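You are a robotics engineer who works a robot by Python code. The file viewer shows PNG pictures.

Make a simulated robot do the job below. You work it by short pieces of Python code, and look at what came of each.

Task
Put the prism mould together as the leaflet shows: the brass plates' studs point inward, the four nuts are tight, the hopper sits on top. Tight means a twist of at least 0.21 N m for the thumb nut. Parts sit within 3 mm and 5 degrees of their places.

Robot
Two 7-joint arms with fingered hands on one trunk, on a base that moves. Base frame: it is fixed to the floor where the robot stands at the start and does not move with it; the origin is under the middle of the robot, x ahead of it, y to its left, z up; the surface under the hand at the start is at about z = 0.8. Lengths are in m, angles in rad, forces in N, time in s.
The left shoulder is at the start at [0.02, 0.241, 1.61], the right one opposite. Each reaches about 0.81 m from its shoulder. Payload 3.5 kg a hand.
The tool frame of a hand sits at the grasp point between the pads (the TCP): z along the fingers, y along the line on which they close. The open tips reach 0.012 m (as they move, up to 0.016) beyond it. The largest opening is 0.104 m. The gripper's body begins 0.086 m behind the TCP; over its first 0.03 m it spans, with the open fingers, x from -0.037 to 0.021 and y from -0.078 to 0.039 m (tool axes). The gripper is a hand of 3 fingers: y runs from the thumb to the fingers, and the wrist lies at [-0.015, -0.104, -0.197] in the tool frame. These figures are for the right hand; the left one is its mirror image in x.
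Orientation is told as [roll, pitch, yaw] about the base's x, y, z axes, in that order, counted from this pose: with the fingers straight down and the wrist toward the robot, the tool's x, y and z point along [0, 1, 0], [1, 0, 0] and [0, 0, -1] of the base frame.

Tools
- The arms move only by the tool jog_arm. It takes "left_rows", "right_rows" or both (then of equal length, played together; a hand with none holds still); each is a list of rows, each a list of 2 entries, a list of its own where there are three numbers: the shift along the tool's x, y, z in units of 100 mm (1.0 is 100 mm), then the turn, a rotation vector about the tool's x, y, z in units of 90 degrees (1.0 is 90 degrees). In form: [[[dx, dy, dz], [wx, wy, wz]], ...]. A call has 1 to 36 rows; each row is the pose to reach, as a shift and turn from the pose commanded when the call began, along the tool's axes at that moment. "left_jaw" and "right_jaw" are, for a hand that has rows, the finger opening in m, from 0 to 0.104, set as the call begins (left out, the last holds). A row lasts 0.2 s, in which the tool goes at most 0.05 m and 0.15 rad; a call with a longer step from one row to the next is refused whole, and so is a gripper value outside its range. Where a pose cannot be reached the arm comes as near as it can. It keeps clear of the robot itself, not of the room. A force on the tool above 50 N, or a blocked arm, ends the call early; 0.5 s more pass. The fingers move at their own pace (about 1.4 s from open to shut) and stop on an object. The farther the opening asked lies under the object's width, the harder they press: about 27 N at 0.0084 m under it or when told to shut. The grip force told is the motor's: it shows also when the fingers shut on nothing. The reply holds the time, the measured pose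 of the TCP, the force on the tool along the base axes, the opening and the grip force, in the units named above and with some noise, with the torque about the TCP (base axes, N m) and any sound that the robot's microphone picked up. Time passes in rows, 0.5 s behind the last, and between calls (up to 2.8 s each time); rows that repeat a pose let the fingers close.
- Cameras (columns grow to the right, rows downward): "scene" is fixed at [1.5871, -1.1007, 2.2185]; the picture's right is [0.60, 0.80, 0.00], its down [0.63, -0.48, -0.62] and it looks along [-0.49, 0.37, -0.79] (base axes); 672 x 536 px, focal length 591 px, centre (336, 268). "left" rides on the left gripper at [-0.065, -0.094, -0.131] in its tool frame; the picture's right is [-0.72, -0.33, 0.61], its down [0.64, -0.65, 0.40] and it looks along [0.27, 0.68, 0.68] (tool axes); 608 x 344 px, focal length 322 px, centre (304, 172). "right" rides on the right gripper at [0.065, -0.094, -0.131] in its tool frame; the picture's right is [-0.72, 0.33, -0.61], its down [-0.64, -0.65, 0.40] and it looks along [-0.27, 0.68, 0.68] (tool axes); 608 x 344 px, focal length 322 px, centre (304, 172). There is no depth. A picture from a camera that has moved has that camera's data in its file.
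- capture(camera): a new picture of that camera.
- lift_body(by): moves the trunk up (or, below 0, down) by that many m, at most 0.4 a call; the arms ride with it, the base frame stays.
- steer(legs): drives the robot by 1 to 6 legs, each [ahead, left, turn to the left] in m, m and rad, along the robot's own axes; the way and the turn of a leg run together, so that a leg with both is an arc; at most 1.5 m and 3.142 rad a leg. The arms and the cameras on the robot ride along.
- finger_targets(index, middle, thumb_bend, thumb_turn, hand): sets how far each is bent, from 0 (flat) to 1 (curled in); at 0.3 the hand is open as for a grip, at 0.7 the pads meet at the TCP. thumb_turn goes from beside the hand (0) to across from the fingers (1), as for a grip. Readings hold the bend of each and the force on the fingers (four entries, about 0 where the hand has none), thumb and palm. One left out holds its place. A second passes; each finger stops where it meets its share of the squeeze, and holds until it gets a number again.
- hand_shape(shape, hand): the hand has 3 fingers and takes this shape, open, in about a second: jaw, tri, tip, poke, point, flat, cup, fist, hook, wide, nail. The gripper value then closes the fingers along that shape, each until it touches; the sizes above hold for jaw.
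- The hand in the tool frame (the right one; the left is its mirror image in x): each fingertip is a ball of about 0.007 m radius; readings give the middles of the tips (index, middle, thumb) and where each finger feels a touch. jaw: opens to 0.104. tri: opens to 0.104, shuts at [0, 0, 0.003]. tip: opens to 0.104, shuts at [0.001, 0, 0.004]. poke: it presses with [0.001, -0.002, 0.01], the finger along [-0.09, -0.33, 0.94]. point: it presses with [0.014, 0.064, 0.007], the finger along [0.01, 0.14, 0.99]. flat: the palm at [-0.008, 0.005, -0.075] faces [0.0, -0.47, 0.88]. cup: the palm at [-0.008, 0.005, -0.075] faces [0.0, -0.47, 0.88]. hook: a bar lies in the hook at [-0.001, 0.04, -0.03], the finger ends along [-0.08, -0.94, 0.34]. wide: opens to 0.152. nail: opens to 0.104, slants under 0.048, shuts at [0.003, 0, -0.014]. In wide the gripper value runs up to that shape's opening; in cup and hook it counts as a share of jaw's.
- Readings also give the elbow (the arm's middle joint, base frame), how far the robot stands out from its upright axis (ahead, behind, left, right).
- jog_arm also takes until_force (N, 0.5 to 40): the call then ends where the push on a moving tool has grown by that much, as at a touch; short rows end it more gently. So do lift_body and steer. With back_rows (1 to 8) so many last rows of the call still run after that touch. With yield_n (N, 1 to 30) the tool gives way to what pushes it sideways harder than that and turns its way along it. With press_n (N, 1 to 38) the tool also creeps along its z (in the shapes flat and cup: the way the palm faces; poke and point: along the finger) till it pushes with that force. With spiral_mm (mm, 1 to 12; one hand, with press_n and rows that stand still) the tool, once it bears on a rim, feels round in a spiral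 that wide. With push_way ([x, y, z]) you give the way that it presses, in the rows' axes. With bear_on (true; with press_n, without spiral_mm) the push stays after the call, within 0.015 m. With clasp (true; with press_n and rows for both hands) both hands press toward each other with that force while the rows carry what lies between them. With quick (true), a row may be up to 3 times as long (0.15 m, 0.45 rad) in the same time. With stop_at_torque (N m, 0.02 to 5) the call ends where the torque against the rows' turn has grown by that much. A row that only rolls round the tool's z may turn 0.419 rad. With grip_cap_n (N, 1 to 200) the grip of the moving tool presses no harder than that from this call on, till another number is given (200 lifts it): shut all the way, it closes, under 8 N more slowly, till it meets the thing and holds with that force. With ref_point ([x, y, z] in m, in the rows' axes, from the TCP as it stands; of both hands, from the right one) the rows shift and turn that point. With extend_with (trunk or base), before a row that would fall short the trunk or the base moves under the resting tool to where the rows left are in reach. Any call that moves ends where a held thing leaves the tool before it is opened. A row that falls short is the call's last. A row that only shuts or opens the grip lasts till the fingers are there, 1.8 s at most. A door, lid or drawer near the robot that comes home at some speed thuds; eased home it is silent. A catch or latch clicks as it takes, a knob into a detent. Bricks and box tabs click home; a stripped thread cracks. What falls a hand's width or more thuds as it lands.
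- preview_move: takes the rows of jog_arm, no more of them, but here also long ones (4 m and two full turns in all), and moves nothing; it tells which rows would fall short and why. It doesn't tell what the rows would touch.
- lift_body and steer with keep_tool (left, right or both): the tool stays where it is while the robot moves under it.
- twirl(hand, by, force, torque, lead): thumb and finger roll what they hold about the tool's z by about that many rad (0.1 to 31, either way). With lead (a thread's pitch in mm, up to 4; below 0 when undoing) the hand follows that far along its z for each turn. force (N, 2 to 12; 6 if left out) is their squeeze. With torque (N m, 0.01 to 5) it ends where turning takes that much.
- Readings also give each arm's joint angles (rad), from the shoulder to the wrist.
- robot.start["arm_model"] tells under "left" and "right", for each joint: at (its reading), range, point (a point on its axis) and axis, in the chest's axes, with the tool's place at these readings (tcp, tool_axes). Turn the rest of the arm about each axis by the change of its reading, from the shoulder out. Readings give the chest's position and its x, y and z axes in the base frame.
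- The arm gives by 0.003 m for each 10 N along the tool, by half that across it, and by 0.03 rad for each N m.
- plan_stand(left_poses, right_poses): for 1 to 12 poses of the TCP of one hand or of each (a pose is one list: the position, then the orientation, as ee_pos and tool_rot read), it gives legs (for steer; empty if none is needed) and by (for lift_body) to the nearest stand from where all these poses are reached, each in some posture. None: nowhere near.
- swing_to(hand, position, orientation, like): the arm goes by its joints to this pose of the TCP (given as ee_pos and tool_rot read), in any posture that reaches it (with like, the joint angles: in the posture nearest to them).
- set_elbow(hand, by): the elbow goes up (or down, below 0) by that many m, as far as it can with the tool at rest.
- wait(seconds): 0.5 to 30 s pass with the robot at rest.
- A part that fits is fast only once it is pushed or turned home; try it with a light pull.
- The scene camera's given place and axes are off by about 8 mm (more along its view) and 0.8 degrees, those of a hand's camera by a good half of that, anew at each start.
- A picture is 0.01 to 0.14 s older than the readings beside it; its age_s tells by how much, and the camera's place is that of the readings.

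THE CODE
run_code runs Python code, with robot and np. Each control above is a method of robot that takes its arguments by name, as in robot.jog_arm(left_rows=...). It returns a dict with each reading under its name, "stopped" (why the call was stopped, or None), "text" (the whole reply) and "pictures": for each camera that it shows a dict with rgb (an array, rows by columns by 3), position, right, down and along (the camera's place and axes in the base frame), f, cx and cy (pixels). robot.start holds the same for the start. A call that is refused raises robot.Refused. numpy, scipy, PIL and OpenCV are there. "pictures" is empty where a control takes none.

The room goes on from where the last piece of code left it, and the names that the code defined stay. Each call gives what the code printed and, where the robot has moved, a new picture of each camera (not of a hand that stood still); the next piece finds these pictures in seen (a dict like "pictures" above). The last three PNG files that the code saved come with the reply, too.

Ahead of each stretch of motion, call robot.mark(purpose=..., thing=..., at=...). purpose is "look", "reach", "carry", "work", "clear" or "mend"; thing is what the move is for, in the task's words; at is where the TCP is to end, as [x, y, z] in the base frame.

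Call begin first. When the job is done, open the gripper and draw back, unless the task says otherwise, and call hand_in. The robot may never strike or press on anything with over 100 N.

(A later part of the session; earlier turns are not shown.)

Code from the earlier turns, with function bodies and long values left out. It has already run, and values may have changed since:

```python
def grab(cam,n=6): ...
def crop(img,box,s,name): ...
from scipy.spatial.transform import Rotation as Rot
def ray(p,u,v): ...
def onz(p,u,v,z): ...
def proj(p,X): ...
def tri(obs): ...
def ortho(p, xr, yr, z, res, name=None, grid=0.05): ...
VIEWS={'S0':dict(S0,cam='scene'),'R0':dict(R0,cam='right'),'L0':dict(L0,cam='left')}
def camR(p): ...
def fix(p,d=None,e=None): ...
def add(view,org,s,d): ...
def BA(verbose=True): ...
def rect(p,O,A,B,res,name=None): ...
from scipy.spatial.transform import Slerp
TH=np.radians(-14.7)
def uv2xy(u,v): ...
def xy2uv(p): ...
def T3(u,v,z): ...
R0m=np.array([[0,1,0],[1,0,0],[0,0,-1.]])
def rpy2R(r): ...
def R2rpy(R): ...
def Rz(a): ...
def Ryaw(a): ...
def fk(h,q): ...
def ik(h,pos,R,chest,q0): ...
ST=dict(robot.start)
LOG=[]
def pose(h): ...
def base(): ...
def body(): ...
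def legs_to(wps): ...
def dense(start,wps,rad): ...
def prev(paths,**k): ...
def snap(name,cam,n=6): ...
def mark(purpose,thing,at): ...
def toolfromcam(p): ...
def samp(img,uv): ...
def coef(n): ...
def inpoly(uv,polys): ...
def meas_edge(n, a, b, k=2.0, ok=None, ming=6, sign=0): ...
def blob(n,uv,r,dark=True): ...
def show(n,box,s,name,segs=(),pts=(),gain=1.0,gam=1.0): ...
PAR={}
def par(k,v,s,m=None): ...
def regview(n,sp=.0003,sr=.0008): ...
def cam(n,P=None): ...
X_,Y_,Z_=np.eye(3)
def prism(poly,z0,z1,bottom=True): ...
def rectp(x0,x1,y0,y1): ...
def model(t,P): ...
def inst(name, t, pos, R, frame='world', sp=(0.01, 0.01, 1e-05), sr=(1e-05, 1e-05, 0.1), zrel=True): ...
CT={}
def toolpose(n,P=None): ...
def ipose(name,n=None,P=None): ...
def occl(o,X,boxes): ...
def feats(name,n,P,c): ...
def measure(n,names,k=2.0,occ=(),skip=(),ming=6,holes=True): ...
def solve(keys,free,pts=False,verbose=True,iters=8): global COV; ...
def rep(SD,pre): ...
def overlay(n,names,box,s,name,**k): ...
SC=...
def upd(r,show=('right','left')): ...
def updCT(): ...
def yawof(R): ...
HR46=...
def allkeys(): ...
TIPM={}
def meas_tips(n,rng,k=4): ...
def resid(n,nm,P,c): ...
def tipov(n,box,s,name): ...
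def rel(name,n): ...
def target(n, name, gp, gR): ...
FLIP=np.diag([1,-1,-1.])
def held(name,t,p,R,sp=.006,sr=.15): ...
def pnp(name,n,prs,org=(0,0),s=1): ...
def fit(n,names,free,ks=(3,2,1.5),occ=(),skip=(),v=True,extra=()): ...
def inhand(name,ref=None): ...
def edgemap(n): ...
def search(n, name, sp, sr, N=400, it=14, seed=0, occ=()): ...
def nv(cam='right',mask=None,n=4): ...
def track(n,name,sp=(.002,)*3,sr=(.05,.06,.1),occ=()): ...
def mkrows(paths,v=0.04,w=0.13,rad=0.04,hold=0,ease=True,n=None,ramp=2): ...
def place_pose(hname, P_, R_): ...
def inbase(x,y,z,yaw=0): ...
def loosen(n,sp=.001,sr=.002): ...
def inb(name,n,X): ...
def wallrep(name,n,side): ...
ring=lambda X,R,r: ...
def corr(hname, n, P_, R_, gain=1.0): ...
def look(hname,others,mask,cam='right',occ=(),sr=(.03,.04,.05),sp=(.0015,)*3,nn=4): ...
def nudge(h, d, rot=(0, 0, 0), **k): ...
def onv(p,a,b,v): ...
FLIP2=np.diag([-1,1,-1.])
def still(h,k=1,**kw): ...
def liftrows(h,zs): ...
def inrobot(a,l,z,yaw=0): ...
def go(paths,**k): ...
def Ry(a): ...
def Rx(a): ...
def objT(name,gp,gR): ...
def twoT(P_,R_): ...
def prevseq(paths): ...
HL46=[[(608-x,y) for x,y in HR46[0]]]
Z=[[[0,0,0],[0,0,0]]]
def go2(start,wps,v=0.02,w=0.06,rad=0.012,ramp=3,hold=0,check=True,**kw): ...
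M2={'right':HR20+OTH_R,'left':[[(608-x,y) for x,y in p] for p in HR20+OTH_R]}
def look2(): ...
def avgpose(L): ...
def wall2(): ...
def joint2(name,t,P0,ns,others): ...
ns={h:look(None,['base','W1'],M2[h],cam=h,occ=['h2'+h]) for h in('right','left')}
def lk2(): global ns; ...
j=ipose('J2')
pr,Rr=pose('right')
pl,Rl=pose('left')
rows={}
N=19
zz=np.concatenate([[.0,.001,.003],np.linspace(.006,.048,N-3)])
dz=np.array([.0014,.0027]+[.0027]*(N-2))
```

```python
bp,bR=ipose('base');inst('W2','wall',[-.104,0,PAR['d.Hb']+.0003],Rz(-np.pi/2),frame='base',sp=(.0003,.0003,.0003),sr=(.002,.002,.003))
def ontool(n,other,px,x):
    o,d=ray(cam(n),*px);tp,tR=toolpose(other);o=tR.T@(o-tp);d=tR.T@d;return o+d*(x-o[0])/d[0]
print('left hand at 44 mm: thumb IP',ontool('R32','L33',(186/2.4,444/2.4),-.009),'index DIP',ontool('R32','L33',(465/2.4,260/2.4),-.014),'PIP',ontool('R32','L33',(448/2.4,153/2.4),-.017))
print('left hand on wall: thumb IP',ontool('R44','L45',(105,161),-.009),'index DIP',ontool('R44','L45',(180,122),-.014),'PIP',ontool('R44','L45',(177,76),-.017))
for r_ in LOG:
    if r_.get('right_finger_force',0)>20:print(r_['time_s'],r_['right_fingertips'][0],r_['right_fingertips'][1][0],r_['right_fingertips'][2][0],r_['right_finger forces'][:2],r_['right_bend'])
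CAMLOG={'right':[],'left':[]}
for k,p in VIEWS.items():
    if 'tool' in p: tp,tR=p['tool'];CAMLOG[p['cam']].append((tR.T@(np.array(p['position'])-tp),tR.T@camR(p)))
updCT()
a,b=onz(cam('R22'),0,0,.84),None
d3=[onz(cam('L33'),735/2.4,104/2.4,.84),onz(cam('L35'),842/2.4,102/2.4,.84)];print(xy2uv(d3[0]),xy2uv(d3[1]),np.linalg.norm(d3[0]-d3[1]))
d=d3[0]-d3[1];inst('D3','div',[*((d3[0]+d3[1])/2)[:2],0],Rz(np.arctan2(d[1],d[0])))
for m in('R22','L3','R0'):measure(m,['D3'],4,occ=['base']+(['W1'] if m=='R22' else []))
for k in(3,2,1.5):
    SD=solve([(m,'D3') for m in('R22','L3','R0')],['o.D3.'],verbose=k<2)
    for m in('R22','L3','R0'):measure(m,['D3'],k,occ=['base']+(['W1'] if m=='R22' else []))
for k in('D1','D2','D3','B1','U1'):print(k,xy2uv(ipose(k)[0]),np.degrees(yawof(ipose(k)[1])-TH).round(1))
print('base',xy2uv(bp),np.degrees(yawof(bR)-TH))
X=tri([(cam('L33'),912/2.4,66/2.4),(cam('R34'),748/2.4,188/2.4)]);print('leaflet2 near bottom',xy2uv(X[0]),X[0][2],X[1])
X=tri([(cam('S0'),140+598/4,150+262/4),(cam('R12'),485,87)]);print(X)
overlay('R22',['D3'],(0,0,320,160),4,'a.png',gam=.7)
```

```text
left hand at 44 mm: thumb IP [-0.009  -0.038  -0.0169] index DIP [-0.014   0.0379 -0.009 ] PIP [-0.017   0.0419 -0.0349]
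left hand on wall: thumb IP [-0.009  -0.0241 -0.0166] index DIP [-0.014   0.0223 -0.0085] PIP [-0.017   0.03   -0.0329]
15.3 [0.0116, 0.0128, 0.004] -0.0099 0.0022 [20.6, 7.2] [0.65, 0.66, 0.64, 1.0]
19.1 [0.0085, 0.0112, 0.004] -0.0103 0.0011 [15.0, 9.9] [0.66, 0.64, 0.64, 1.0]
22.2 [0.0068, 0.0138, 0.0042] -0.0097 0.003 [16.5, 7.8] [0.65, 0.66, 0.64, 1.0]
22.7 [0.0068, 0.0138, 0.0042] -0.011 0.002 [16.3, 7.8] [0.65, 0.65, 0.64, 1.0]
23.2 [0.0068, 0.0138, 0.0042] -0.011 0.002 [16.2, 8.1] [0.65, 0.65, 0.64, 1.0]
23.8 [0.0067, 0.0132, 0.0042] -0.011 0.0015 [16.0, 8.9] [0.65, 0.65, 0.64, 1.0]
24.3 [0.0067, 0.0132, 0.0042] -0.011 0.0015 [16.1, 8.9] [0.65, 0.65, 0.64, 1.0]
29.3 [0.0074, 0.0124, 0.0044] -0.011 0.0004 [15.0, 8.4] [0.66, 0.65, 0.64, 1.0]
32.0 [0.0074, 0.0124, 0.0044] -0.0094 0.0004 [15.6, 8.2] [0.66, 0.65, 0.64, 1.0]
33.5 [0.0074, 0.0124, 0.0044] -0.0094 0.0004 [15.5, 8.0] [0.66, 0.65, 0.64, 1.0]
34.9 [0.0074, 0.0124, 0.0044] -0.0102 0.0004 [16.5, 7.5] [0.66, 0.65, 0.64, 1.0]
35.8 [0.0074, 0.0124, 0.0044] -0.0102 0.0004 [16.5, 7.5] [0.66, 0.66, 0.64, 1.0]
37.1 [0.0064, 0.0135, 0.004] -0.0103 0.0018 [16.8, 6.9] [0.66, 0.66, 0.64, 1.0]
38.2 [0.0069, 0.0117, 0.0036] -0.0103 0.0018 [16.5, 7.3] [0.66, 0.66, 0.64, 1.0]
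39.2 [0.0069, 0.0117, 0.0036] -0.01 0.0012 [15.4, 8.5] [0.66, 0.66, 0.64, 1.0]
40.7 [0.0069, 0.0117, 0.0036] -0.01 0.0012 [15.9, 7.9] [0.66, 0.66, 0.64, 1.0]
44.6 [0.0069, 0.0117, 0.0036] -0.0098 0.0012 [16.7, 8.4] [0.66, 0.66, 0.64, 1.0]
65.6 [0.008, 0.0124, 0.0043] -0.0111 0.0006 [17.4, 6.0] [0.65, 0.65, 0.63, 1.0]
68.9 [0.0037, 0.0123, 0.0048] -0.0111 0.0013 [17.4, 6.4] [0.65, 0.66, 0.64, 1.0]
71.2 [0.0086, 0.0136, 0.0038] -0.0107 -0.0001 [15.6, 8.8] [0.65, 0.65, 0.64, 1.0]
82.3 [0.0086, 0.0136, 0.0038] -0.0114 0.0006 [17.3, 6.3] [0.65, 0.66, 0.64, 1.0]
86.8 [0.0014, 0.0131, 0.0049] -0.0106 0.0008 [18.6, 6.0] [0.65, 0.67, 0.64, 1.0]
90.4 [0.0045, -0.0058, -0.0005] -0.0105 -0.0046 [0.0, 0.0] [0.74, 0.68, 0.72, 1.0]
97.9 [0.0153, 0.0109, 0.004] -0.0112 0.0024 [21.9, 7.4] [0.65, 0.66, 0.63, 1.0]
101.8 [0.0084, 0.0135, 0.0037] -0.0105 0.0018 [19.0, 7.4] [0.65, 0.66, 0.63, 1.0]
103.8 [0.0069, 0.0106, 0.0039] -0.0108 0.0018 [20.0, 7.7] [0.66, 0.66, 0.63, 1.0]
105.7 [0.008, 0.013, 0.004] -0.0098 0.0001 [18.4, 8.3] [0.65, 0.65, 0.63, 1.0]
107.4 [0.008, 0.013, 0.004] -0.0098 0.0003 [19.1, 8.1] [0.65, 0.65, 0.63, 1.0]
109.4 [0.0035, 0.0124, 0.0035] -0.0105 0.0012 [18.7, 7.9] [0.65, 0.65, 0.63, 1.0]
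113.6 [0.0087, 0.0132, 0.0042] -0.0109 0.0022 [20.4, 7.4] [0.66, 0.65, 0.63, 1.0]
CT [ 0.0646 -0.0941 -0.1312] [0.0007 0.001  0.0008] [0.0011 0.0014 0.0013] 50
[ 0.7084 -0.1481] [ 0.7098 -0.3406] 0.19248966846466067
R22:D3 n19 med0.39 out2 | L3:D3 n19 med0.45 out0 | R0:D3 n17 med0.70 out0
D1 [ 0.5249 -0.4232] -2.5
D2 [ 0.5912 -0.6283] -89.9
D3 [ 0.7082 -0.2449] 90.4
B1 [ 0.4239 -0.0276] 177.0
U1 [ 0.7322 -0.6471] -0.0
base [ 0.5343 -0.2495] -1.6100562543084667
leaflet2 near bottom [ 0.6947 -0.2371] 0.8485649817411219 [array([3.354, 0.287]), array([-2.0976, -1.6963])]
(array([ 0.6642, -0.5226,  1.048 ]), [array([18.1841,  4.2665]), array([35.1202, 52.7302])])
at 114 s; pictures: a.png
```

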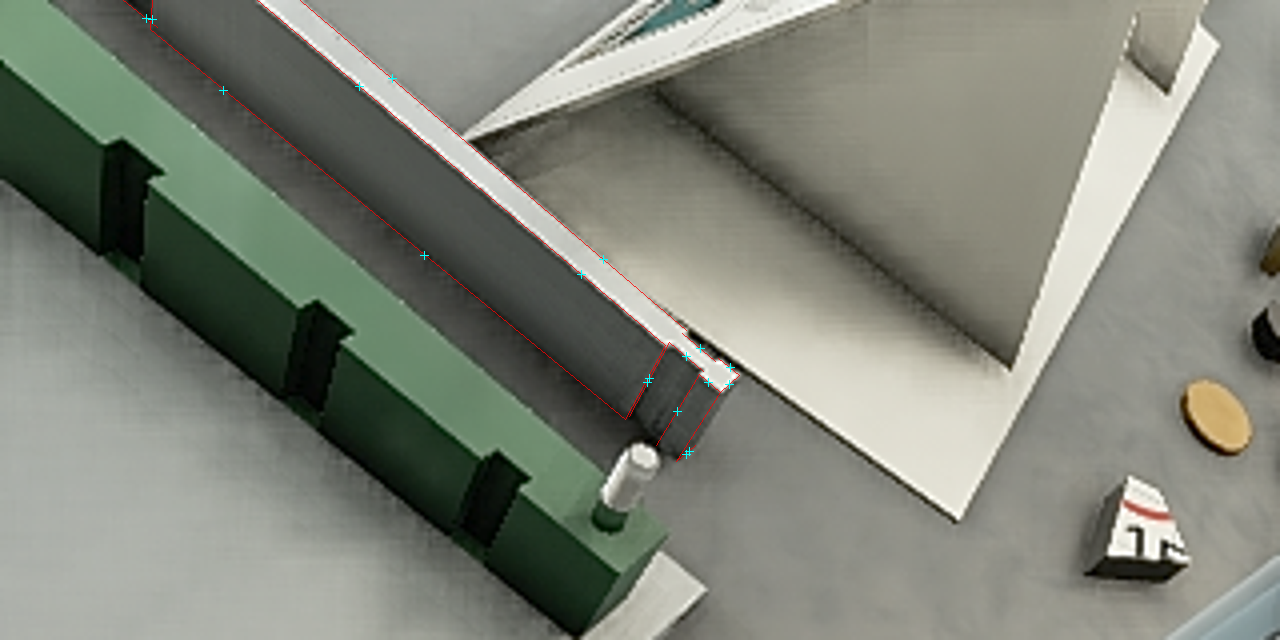

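```python
def uvz(X):return np.array([*xy2uv(X),X[2]])
c22=cam('R22');e1,e2=onz(c22,690/4,335/4,.801),onz(c22,958/4,520/4,.801);print('leaflet2 base near edge',uvz(e1),uvz(e2))
dn=(e1-e2)/np.linalg.norm(e1-e2);nn_=np.cross(dn,Z_)
def onplane(c,px,X0,nrm):
    o,d=ray(c,*px);return o+d*((X0-o)@nrm)/(d@nrm)
l2b=onplane(c22,(463/4,135/4),e2,nn_);l2t=onplane(cam('S0'),(140+598/4,150+262/4),e2,nn_);l2f=onz(cam('S0'),140+1106/4,150+845/4,.802);print(uvz(l2b),uvz(l2t),uvz(l2f))
l2b0=l2b+(l2b-l2t)*(l2b[2]-.8)/(l2t[2]-l2b[2])
PTT=lambda k:np.array([PAR[f'p.{k}.{i}'] for i in range(3)])
OBST={}
def oboard(name,O,A,B,th=.003):
    a=A/np.linalg.norm(A);b=B-a*(B@a);lb=np.linalg.norm(b);b/=lb;OBST[name]=(O+A/2+b*lb/2,np.array([a,b,np.cross(a,b)]).T,np.array([np.linalg.norm(A)/2,lb/2,th]),0)
def ocyl(name,u,v,r,z1,z0=.8):OBST[name]=(T3(u,v,(z0+z1)/2),np.eye(3),np.array([0,0,(z1-z0)/2]),r)
def obox(name,u,v,du,dv,z1,yaw=0,z0=.8):OBST[name]=(T3(u,v,(z0+z1)/2),Rz(TH+np.radians(yaw)),np.array([du/2,dv/2,(z1-z0)/2]),0)
oboard('leaf1',PTT('lfNB'),PTT('lfFB')-PTT('lfNB'),PTT('lfNT')-PTT('lfNB'));oboard('leaf2',l2b0,l2f-l2b0,l2t-l2b0)
print([uvz(PTT(k)) for k in('lfNB','lfFB','lfNT','knob','N1','N2','N3','dvNL','dvFL','dvNR')])
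for i in range(4):ocyl(f'knob{i}',.4155,.081+.06*i,.018,1.016,.995);ocyl(f'rod{i}',.4155,.081+.06*i,.004,1.0)
ocyl('silver',*xy2uv(PTT('knob')),.017,.902);obox('block',.425,.16,.046,.32,.856)
bk=onz(cam('S0'),140+388/4,150+490/4,.8);print('beaker',uvz(bk),onplane(cam('S0'),(140+362/4,150+350/4),bk,np.array([*uv2xy(1,0),0]))[2]);ocyl('beaker',*xy2uv(bk),.054,.955)
for sx in(-1,1):
    for sy in(-1,1):ocyl(f'post{sx}{sy}',*xy2uv(inbase(sx*.104,sy*.099,0)[0]),.004,.884)
    obox(f'wall{sx}',*xy2uv(inbase(sx*.104,0,0)[0]),.02,.222,.8535,-1.6)
def handsph(h,w):
    S=[(.006,w/2+.007,.004,.0072),(-.011,w/2+.007,.004,.0072),(.006,w/2+.016,-.009,.0085),(-.011,w/2+.016,-.009,.0085),(.008,.03+.4*(w-.012),-.034,.01),(-.014,.03+.4*(w-.012),-.034,.01),(.009,.028+.2*w,-.055,.011),(-.015,.028+.2*w,-.055,.011),(.01,.026,-.078,.013),(-.016,.026,-.078,.013),
       (0,-w/2-.007,.003,.0075),(0,-w/2-.017,-.017,.0105),(0,-.037-.25*w,-.042,.014),(0,-.042,-.075,.02),(-.006,0,-.10,.032),(-.008,-.04,-.12,.036),(-.012,-.07,-.155,.04),(-.015,-.104,-.197,.046),(.065,-.097,-.134,.02),(.035,-.085,-.145,.012)]
    S=np.array(S)
    if h=='left':S[:,0]*=-1
    return S
def clear(h,T,w=.04,skip=(),extra=None):
    S=handsph(h,w)
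    if extra is not None:S=np.vstack([S,extra])
    X=T[0]+S[:,:3]@T[1].T;best=[]
    for k,(c,R,hs,r) in OBST.items():
        if any(k.startswith(s) for s in skip):continue
        q=np.abs((X-c)@R)-hs
        if r>0:d=np.hypot(np.maximum(np.hypot(q[:,0],q[:,1])-r,0),np.maximum(q[:,2],0))-S[:,3]
        else:d=np.linalg.norm(np.maximum(q,0),axis=1)-S[:,3]
        best.append((round(float(d.min()),4),k,int(d.argmin())))
    return sorted(best)[:3]
def clearpath(h,wps,w=.04,rad=.04,start=None,**k):
    pos,rs=dense(start or pose(h),wps,rad);B={}
    for p,R in zip(pos[::8],rs[::8].as_matrix()):
        for d,nm,i in clear(h,(p,R),w,**k):
            if nm not in B or d<B[nm][0]:B[nm]=(d,nm,i)
    return sorted(B.values())[:4]
print('D3 grasp',clear('right',objT('D3',[.002,0,.027],FLIP),.022))
def camat(h,T):
    t,Rc=CT[h];R=T[1]@Rc;return dict(position=T[0]+T[1]@t,right=R[:,0],down=R[:,1],along=R[:,2],f=322.2,cx=304,cy=172)
sh=np.array(ST['chest position'])+np.array(ST['chest axes']).T@[.02,.2405,0]
pts=np.array([inbase(x,y,.04)[0] for x in(-.096,.096) for y in(-.075,-.025,.025,.075)])
res=[]
for u in(.38,.41,.44):
 for v in(-.05,-.08):
  for z in(.93,.96,1.0):
   for ro in(20,30,40):
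    for ya in(-35,-20,-5,10):
     T=(T3(u,v,z),Rz(TH+np.radians(ya))@Rx(-ro)@R0m);wr=T[0]+T[1]@[.015,-.104,-.197]
     if np.linalg.norm(wr-sh)<.295 or clear('left',T)[0][0]<.03:continue
     q=proj(camat('left',T),pts);ok=(q[:,0]>10)&(q[:,0]<598)&(q[:,1]>10)&(q[:,1]<334)&~inpoly(q,HL46)
     res.append((-ok.sum(),round(np.linalg.norm(camat('left',T)['position']-pts.mean(0)),3),u,v,z,ro,ya))
print(sorted(res)[:8])
```

```text
leaflet2 base near edge [ 0.7476 -0.3156  0.801 ] [ 0.7649 -0.4213  0.801 ]
[ 0.7346 -0.2356  0.817 ] [ 0.7583 -0.381   1.0656] [ 1.1511 -0.1755  0.802 ]
[array([ 0.491 , -0.0758,  0.8067]), array([ 0.9115, -0.024 ,  0.8063]), array([0.4722, 0.0736, 1.0641]), array([0.419 , 0.0229, 0.9038]), array([ 0.8514, -0.1172,  0.8171]), array([0.7915, 0.2036, 0.8171]), array([ 0.9938, -0.4828,  0.8181]), array([ 0.9374, -0.5193,  0.8257]), array([ 1.1159, -0.5197,  0.8279]), array([ 0.9342, -0.7287,  0.8264])]
beaker [ 0.6766 -0.5389  0.8   ] 0.9577581038147873
D3 grasp [(-0.0092, 'leaf2', 5), (0.0093, 'wall1', 12), (0.0649, 'post11', 18)]
[(np.int64(-8), np.float64(0.346), 0.44, -0.08, 0.93, 20, -20), (np.int64(-8), np.float64(0.375), 0.44, -0.08, 0.96, 30, -20), (np.int64(-7), np.float64(0.355), 0.44, -0.08, 0.93, 20, -35), (np.int64(-7), np.float64(0.371), 0.41, -0.08, 0.93, 20, -35), (np.int64(-7), np.float64(0.375), 0.44, -0.08, 0.96, 20, -35), (np.int64(-7), np.float64(0.409), 0.44, -0.08, 1.0, 40, -20), (np.int64(-6), np.float64(0.394), 0.41, -0.08, 0.96, 30, -35), (np.int64(-6), np.float64(0.408), 0.44, -0.08, 1.0, 30, -35)]
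at 114 s; pictures: none, as the robot has not moved
```

```python
def gripR(name,h,want):
    # of the two ways round, the one whose tool y is nearest to the wanted heading (table frame, degrees)
    R=ipose(name)[1];d=np.array([np.cos(TH+np.radians(want)),np.sin(TH+np.radians(want)),0])
    return max((FLIP,FLIP2),key=lambda G:(R@G)[:,1]@d)
def gripP(G,h,dx,z,dy=0.):
    return -G@np.array([dx*(1 if h=='right' else -1),dy,0])+[0,0,z]
LV=(T3(.44,-.08,.96),Rz(TH+np.radians(-20))@Rx(-30)@R0m)
G=gripR('D1','right',90);pre=objT('D1',gripP(G,'right',.0012,.07),G)
pr,Rr=pose('right');pl,Rl=pose('left')
paths={'right':[(pr+[0,0,.075],Rr),(pre[0]+[0,0,.05],Slerp([0,1],Rot.from_matrix([Rr,pre[1]]))(0.85).as_matrix()),pre],'left':[(pl+[0,0,.075],Rl),LV]}
for h in paths:print(h,clearpath(h,paths[h],.036,rad=.025))
prev(paths,rad=.025)
mark('clear','second green end wall',pr+[0,0,.075])
upd(robot.jog_arm(right_rows=Z,left_rows=Z,right_jaw=0.034,left_jaw=0.034))
mark('reach','steel divider',objT('D1',[0,0,.027],G)[0])
go(paths,rad=.025,hold=1);body()
n=nv('right',HR46,6);nl=nv('left',HL46,6)
overlay(n,['base','W1','W2','D1'],(0,0,608,344),2.4,'a.png',gam=.7);overlay(nl,['base','W1','W2','D3'],(200,0,608,344),3.5,'b.png',gam=.7)
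```

```text
right [(0.0073, 'wall-1', 10), (0.015, 'post-1-1', 14), (0.0779, 'beaker', 16), (0.0857, 'wall1', 3)]
left [(0.0057, 'wall-1', 10), (0.0126, 'post-11', 14), (0.0414, 'knob0', 16), (0.0436, 'leaf1', 15)]
16 rows: every row is in reach
left fingertips at the last pose, as now bent (base frame): [[0.41, -0.202, 0.957], [0.42, -0.189, 0.949], [0.39, -0.181, 0.955]]
right fingertips at the last pose, as now bent (base frame): [[0.397, -0.526, 0.864], [0.415, -0.531, 0.864], [0.395, -0.556, 0.865]]
t=115.8 stopped=None
 right: pos [ 0.3399 -0.3962  0.8414] uv [ 0.4293 -0.297 ] rpy° [ 22.63  -0.74 -15.93] F [0.1, 0.3, 0.0] T [0.01, -0.04, 0.02] w 0.033 gf 0.1 ff [0.0, 0.0, 0.0, 0.1, 0.0, 0.0]
 left: pos [ 0.3691 -0.3012  0.8395] uv [ 0.4335 -0.1977] rpy° [-23.38  -0.74 -16.16] F [-0.1, -0.6, 0.2] T [-0.02, -0.02, -0.02] w 0.0346 gf 0.1 ff [0.0, 0.0, 0.0, 0.1, 0.1, 0.0]
 extra {'left_mean force': [-0.09, 0.3, -0.85], 'right_mean force': [-0.13, -0.39, -0.91], "left joints allow a turn about the tool's z of": [5.934, -1.396], "right joints allow a turn about the tool's z of": [1.396, -5.76]}
t=119.4 stopped=None
 right: pos [ 0.4005 -0.5419  0.867 ] uv [ 0.5249 -0.4225] rpy° [ 0.06 -0.11 72.88] F [1.4, -0.5, 0.1] T [0.02, -0.01, 0.01] w 0.0329 gf 0.1 ff [0.0, 0.0, 0.0, 0.0, 0.0, 0.0]
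 left: pos [ 0.4072 -0.1888  0.9577] uv [ 0.4418 -0.0793] rpy° [-29.97  -0.17 -34.49] F [0.1, 1.2, 0.4] T [0.0, 0.0, 0.0] w 0.0346 gf 0.1 ff [0.0, 0.1, 0.0, 0.0, 0.1, 0.1]
 extra {"left joints allow a turn about the tool's z of": [0.175, -2.094], "right joints allow a turn about the tool's z of": [0.349, -2.443]}
base uv [ 0.0925 -0.2194] hd -13.98 chest [ 0.1198 -0.2213] 1.292 [[0.9677, -0.2425, -0.0685], [0.2431, 0.97, 0.0001], [0.0665, -0.0167, 0.9976]] out [0.488, 0.24, 0.575, 0.524] trunk [-0.387, 0.367]
  right q [1.215, 0.883, -1.712, 1.531, 1.984, -0.733, -1.223] elbow [ 0.3396 -0.6722] 1.2023
  left q [0.787, 1.178, -1.299, 2.264, 0.784, -0.581, 1.047] elbow [0.233  0.2869] 1.1899
at 119 s; pictures: scene, right, left, a.png, b.png
```

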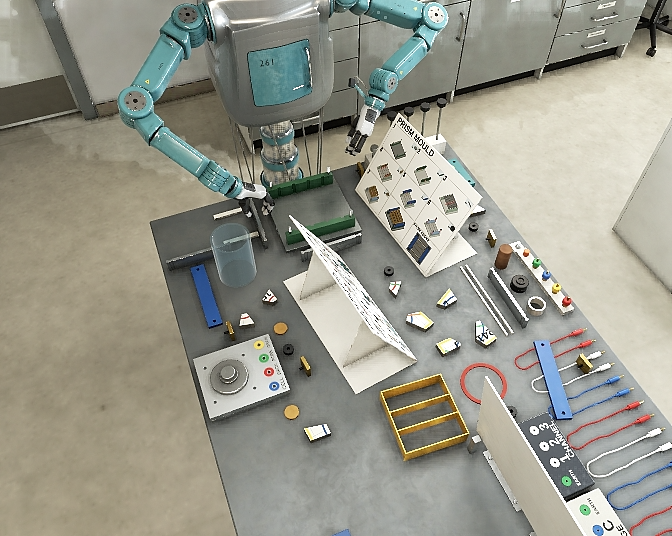

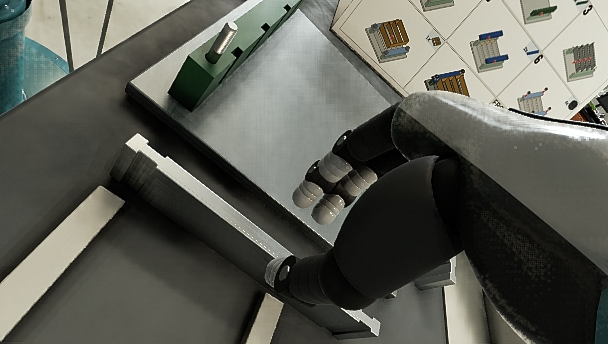

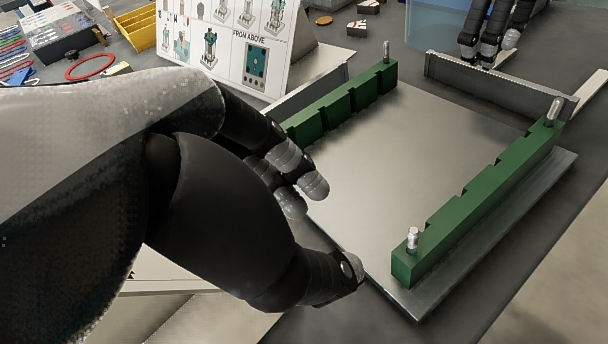

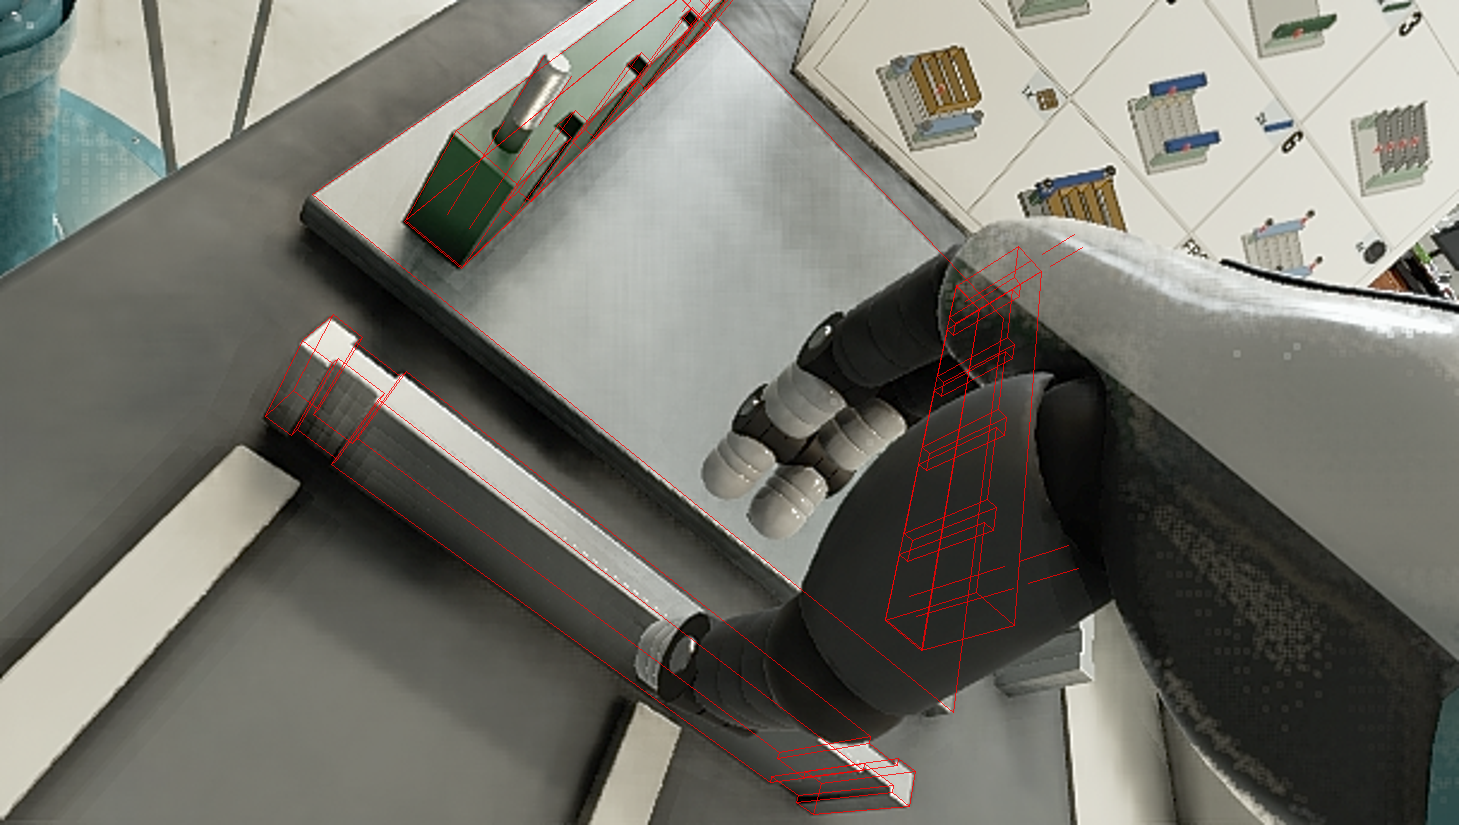

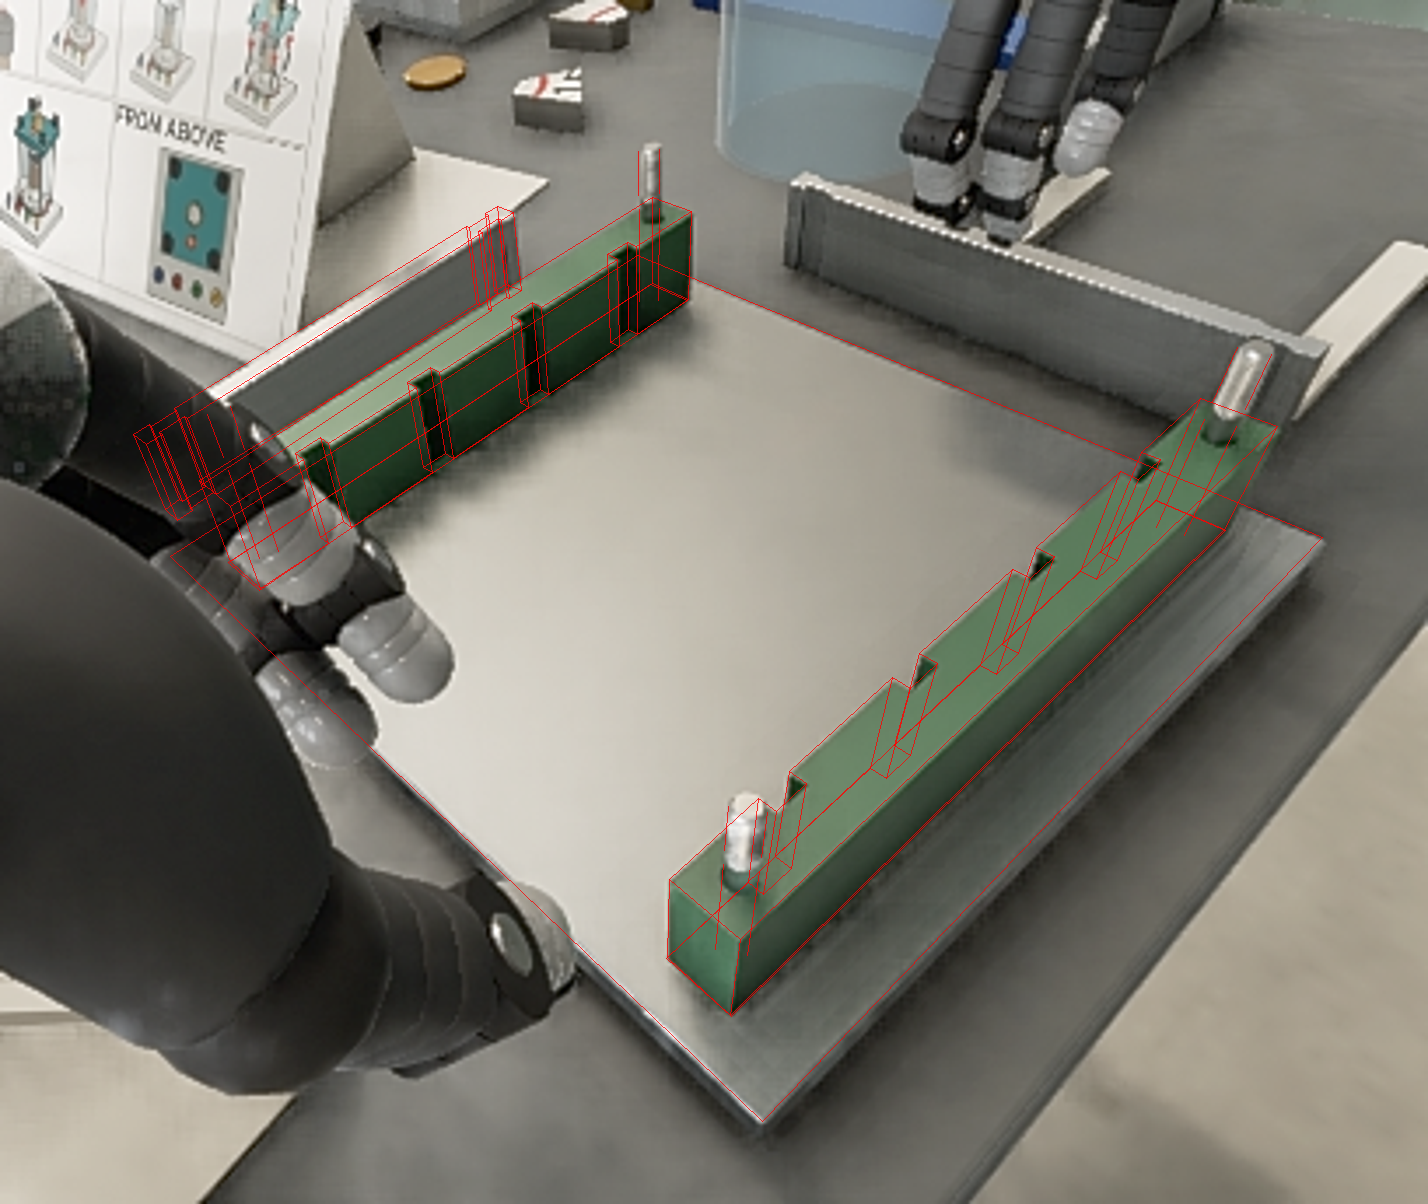

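```python
SC[n]=['base','W2','D1'];SC[nl]=['base','W1','W2','D1','D3']
for m in(n,nl):loosen(m,.0005,.001);fit(m,SC[m],[f'v.{m}.'],ks=(3,2,1.5))
for m in('R22','L3','R0'):
    if 'D3' not in SC[m]:SC[m].append('D3')
meas_tips(n,{0:(70,200),1:(60,200)},2.5);meas_tips(nl,{0:(-20,110),1:(-20,120)},2.5);TK=[(k,'tips') for k in TIPM]
SD=solve(allkeys()+TK,['d.','c.','o.','v.'],pts=True,verbose=False,iters=5);rep(SD,['d.','c.r','c.l','o.W'])
T=target(n,'D1',gripP(G,'right',.0012,.027),G);print((T[0]-pose('right')[0])*1000)
go({'right':[T]},v=0.015,hold=1,right_jaw=0.028)
still('right',1,right_jaw=0.0,grip_cap_n=18)
mark('carry','steel divider',inbase(0,.075,.027)[0])
r=upd(robot.jog_arm(right_rows=liftrows('right',[.001,.002,.003,.0045,.007,.012,.02,.026,.028])),['right'])
HR10=[[(272,245),(285,228),(330,228),(312,215),(288,200),(292,178),(322,140),(395,85),(608,100),(608,344),(445,344),(445,262),(395,285),(345,298),(325,283),(280,268)]]
n=nv('right',HR10,4);held('hD','div',-G.T@gripP(G,'right',.0012,.027),G.T);track(n,'hD',(.001,.001,.002),(.04,.08,.08));print(ST['right_fingertips'])
overlay(n,['hD'],(60,30,470,344),3.5,'a.png',gam=.7)
```

```text
R46:base n16 med0.59 out1 | R46:W2 n37 med0.67 out0 | R46:D1 n40 med0.53 out1
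L47:base n19 med0.59 out1 | L47:W1 n38 med0.24 out1 | L47:W2 n38 med0.43 out0 | L47:D1 n29 med0.72 out3 | L47:D3 n9 med0.39 out1
d.zt=800.10±0.31, d.Lw=221.81±0.12, d.Ww=19.90±0.03, d.Hw=40.01±0.06, d.Hs=198.12±0.10, d.Pw=50.03±0.02, d.Sw=10.75±0.04, d.Sd=4.92±0.05, d.Ld=196.08±0.17, d.Wd=9.89±0.05, d.Hd=39.56±0.09, d.G0=78.86±0.09, d.G1=90.86±0.09, d.Gd=1.97±0.05, d.Lb=268.52±0.17, d.Wb=249.26±0.14, d.Hb=13.36±0.11, d.Ps=208.06±0.13, d.Pr=3.81±0.04, d.Lk=42.25±0.33, d.Wk=9.84±0.14, d.Hk=38.75±0.31, d.Lu=224.79±2.09, d.Wu=38.69±0.51, d.Hu=6.23±1.11, d.Ou=0.30±0.32, c.right.0=-1.23±0.17, c.right.1=0.09±0.16, c.right.2=-4.15±0.32, c.right.3=-0.01±0.55, c.right.4=-5.51±0.57, c.right.5=3.97±0.51, c.left.0=-4.79±0.24, c.left.1=5.68±0.24, c.left.2=11.33±0.41, c.left.3=-0.60±0.76, c.left.4=-2.20±0.73, c.left.5=10.39±0.60, d.Ws=20.29±0.06, d.Ls=221.93±0.17, d.Tr=3.86±0.05, d.tipr=6.95±0.07, o.W1.0=-0.62±0.07, o.W1.3=-1.90±1.57, o.W1.1=0.27±0.11, o.W1.4=1.16±1.05, o.W1.2=-0.22±0.12, o.W1.5=-1.56±1.06, o.W2.0=-0.02±0.14, o.W2.3=1.38±1.58, o.W2.1=-0.01±0.10, o.W2.4=0.01±1.28, o.W2.2=-0.04±0.14, o.W2.5=-2.78±0.71
[  0.3288  -0.9171 -41.8081]
t=120.7 stopped=None
 right: pos [ 0.4005 -0.5414  0.8264] uv [ 0.5248 -0.422 ] rpy° [-0.34  0.46 72.88] F [-0.4, -0.3, -0.1] T [0.01, 0.0, 0.05] w 0.0265 gf 0.0 ff [0.0, 0.1, 0.0, 0.0, 0.0, 0.0]
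 extra {"right joints allow a turn about the tool's z of": [0.349, -2.269]}
t=122.1 stopped=None
 right: pos [ 0.4008 -0.5418  0.8265] uv [ 0.5252 -0.4224] rpy° [-0.34  0.46 72.88] F [0.5, -0.8, -0.1] T [0.04, 0.0, -0.03] w 0.0045 gf 17.9 ff [10.6, 4.4, 0.0, 0.1, 14.8, 0.1]
 extra {'left_mean force': [0.06, 0.07, -0.04], 'right_mean force': [-0.13, 0.11, 0.07], 'right_touch': [[0.0072, 0.0038, 0.0041], [-0.0111, 0.0036, 0.0041], [-0.0002, -0.0062, 0.0023]], "right joints allow a turn about the tool's z of": [0.349, -2.269]}
t=124.4 stopped=None
 right: pos [ 0.4024 -0.5424  0.8544] uv [ 0.5269 -0.4225] rpy° [-0.34  0.46 72.88] F [-0.3, 0.7, -6.0] T [0.05, -0.02, -0.01] w 0.0037 gf 17.7 ff [11.4, 5.3, 0.1, 0.1, 16.7, 0.0]
 extra {'right_touch': [[0.0067, 0.0042, 0.0035], [-0.0113, 0.004, 0.0032], [0.0, -0.0054, 0.0033]], "right joints allow a turn about the tool's z of": [0.349, -2.269]}
R48 score 0.026 n38 med 0.85 hD in tool mm [ 0.9  -0.56 26.51] rot° about tool axes [ 1.19 -0.8  -0.32]
[[0.007, 0.0086, 0.0038], [-0.0108, 0.0088, 0.0041], [0.0003, -0.0116, 0.0029]]
at 124 s; pictures: scene, right, a.png
```

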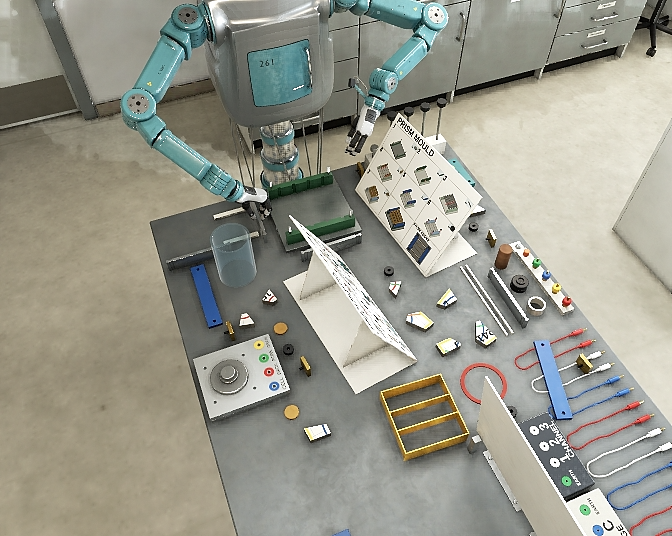

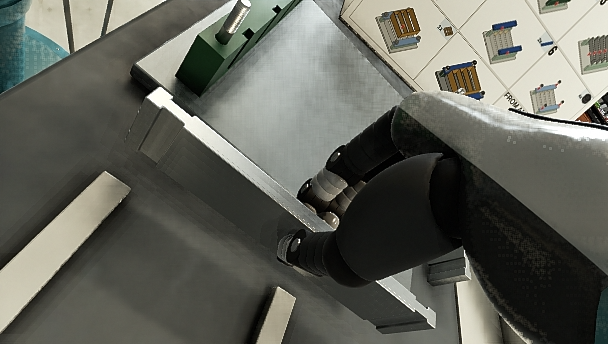

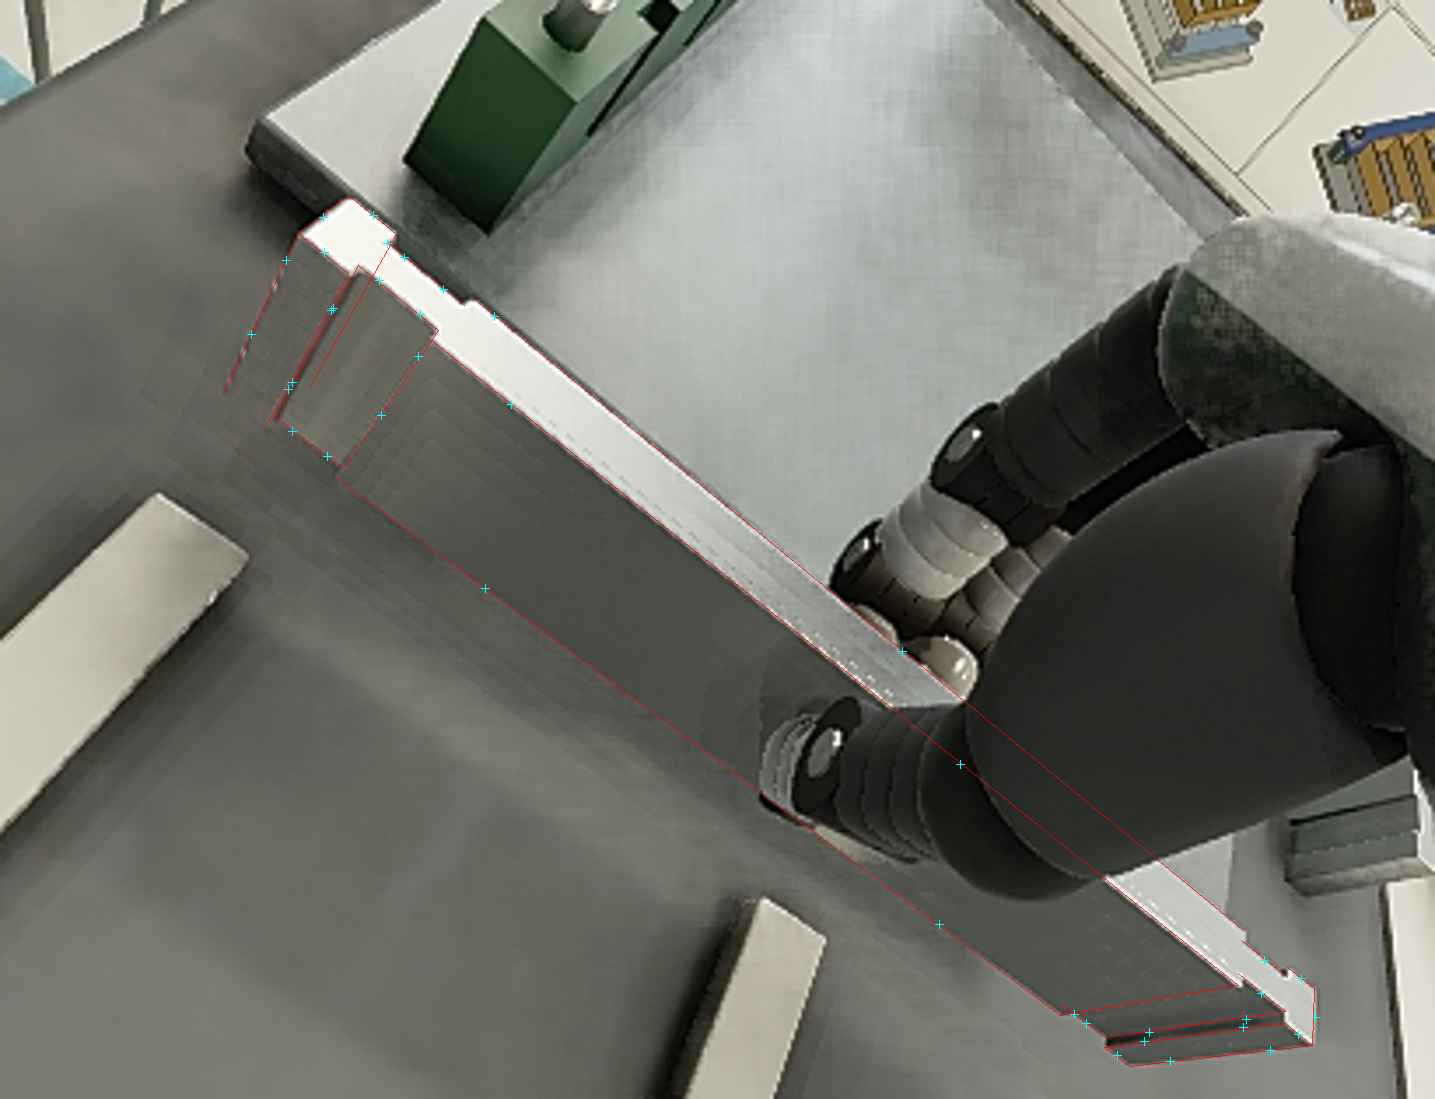

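```python
def divT(y,z,x=0,yaw=0):
    cur=ipose('hD')[1];cur=pose(DH)[1]@cur;P_,R_=inbase(x,y,z,yaw)
    return (P_,R_) if DYAW==0 else (P_,R_@Rz(np.pi))
DH='right';DYAW=0
def slotpos(w,y):
    p,R=ipose(w);k=min((-1.5,-.5,.5,1.5),key=lambda k:abs(inb(w,None,[k*PAR['d.Pw'],0,0])[1]-y));return inb(w,None,[k*PAR['d.Pw'],PAR['d.Ww']/2-PAR['d.Sd'],0])
def divrep(name,n,y):
    E=sorted([inb(name,n,[s*PAR['d.Ld']/2,0,0]) for s in(1,-1)],key=lambda X:X[0]);a,b=slotpos('W2',y),slotpos('W1',y)
    bR=ipose('base')[1];lean=np.degrees((bR.T@ipose(name,n)[1][:,2])[1])
    print(f' near: side {1000*(E[0][1]-a[1]):.2f} gap {1000*(E[0][0]-a[0]):.2f} z {1000*E[0][2]:.2f} | far: side {1000*(E[1][1]-b[1]):.2f} gap {1000*(b[0]-E[1][0]):.2f} z {1000*E[1][2]:.2f} | lean {lean:.2f}')
def slotT(y,z,en=0,ef=0):
    a,b=slotpos('W2',y)+[0,en,0],slotpos('W1',y)+[0,ef,0];m=(a+b)/2;P_,R_=inbase(m[0],m[1],z,np.arctan2(b[1]-a[1],b[0]-a[0]));return P_,R_@Rz(np.pi*DYAW)
def handmask(n,h):
    # outline of the other hand in picture n
    c=cam(n);tp,tR=pose(h);S=handsph(h,ST[h+'_grip_width']+.006);out=[]
    for s in S:
        X=tp+tR@s[:3];z=(X-c['position'])@c['along']
        if z>.04:
            uv=proj(c,X);r=(s[3]+.004)*c['f']/z*1.15;out.append([(uv[0]+r*np.cos(a),uv[1]+r*np.sin(a)) for a in np.linspace(0,2*np.pi,10,endpoint=False)])
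    return out
PLACED=[]
def lookD(y,both=True):
    n=look('hD',['base','W1','W2']+PLACED,HR10,sr=(.02,.03,.03),sp=(.001,)*3);divrep('hD',n,y)
    if both:
        nl=nv('left',HL46,4);VIEWS[nl]['mask']=HL46+handmask(nl,'right');loosen(nl,.0006,.0015)
        p,R=ipose('hD',n);bp,bR=ipose('base');inst('JD','div',bR.T@(p-bp),bR.T@R,frame='base',sp=(.005,)*3,sr=(.05,)*3)
        fit(nl,['base','W1','W2']+PLACED,[f'v.{nl}.'],occ=['JD'],v=False)
        joint2('JD','div',(p,R),{'right':n,'left':nl},['base','W1','W2']+PLACED);divrep('JD',n,y);return n,nl
    return n,None
ySlot=.075
Th=place_pose('hD',*slotT(ySlot,.046));p0,R0_=pose('right');zc=.928
paths={'right':[(np.array([*p0[:2],zc]),R0_),(np.array([*Th[0][:2],zc]),Th[1]),Th]}
print(clearpath('right',paths['right'],.01,rad=.015))
go(paths,v=0.03,w=.03,rad=.015,ramp=3,hold=2)
n,nl=lookD(ySlot)
overlay(n,['base','W1','W2','JD'],(0,0,470,344),3,'a.png',gam=.7);overlay(nl,['base','W1','W2','JD'],(250,0,608,344),3.5,'b.png',gam=.7)
```

```text
[(0.07, 'beaker', 16), (0.0792, 'wall1', 1), (0.0796, 'post11', 3), (0.0862, 'wall-1', 4)]
t=127.6 stopped=None
 right: pos [ 0.4761 -0.3056  0.8863] uv [ 0.5381 -0.1748] rpy° [ 1.03 -1.55 72.94] F [-0.2, -0.3, -6.2] T [0.04, -0.04, -0.02] w 0.0037 gf 18.4 ff [11.3, 4.8, 0.1, 0.0, 16.1, 0.0]
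 extra {'left_mean force': [0.45, -0.09, 0.49], 'right_mean force': [0.24, 0.05, -6.33], 'right_touch': [[0.0058, 0.0039, 0.004], [-0.0114, 0.0037, 0.0043], [-0.0004, -0.0058, 0.0035]], "right joints allow a turn about the tool's z of": [0.0, -0.873]}
R49 score 0.030 n37 med 0.74 hD in tool mm [ 0.74 -0.89 26.5 ] rot° about tool axes [ 1.14 -1.2   0.43]
R49:base n12 med1.04 out1 | R49:W1 n11 med0.33 out0 | R49:W2 n32 med0.68 out0
 near: side 1.59 gap 1.02 z 45.71 | far: side -1.95 gap 0.53 z 45.70 | lean -0.46
R49:JD n39 med0.71 out0 | R49:base n12 med1.05 out0 | R49:W1 n11 med0.30 out0 | R49:W2 n32 med0.71 out0 | L50:JD n21 med0.84 out0 | L50:base n17 med0.42 out1 | L50:W1 n7 med0.29 out0 | L50:W2 n37 med0.31 out0
 near: side 1.31 gap 0.98 z 46.06 | far: side -2.01 gap 0.56 z 45.73 | lean -0.35
at 128 s; pictures: scene, right, a.png, b.png
```

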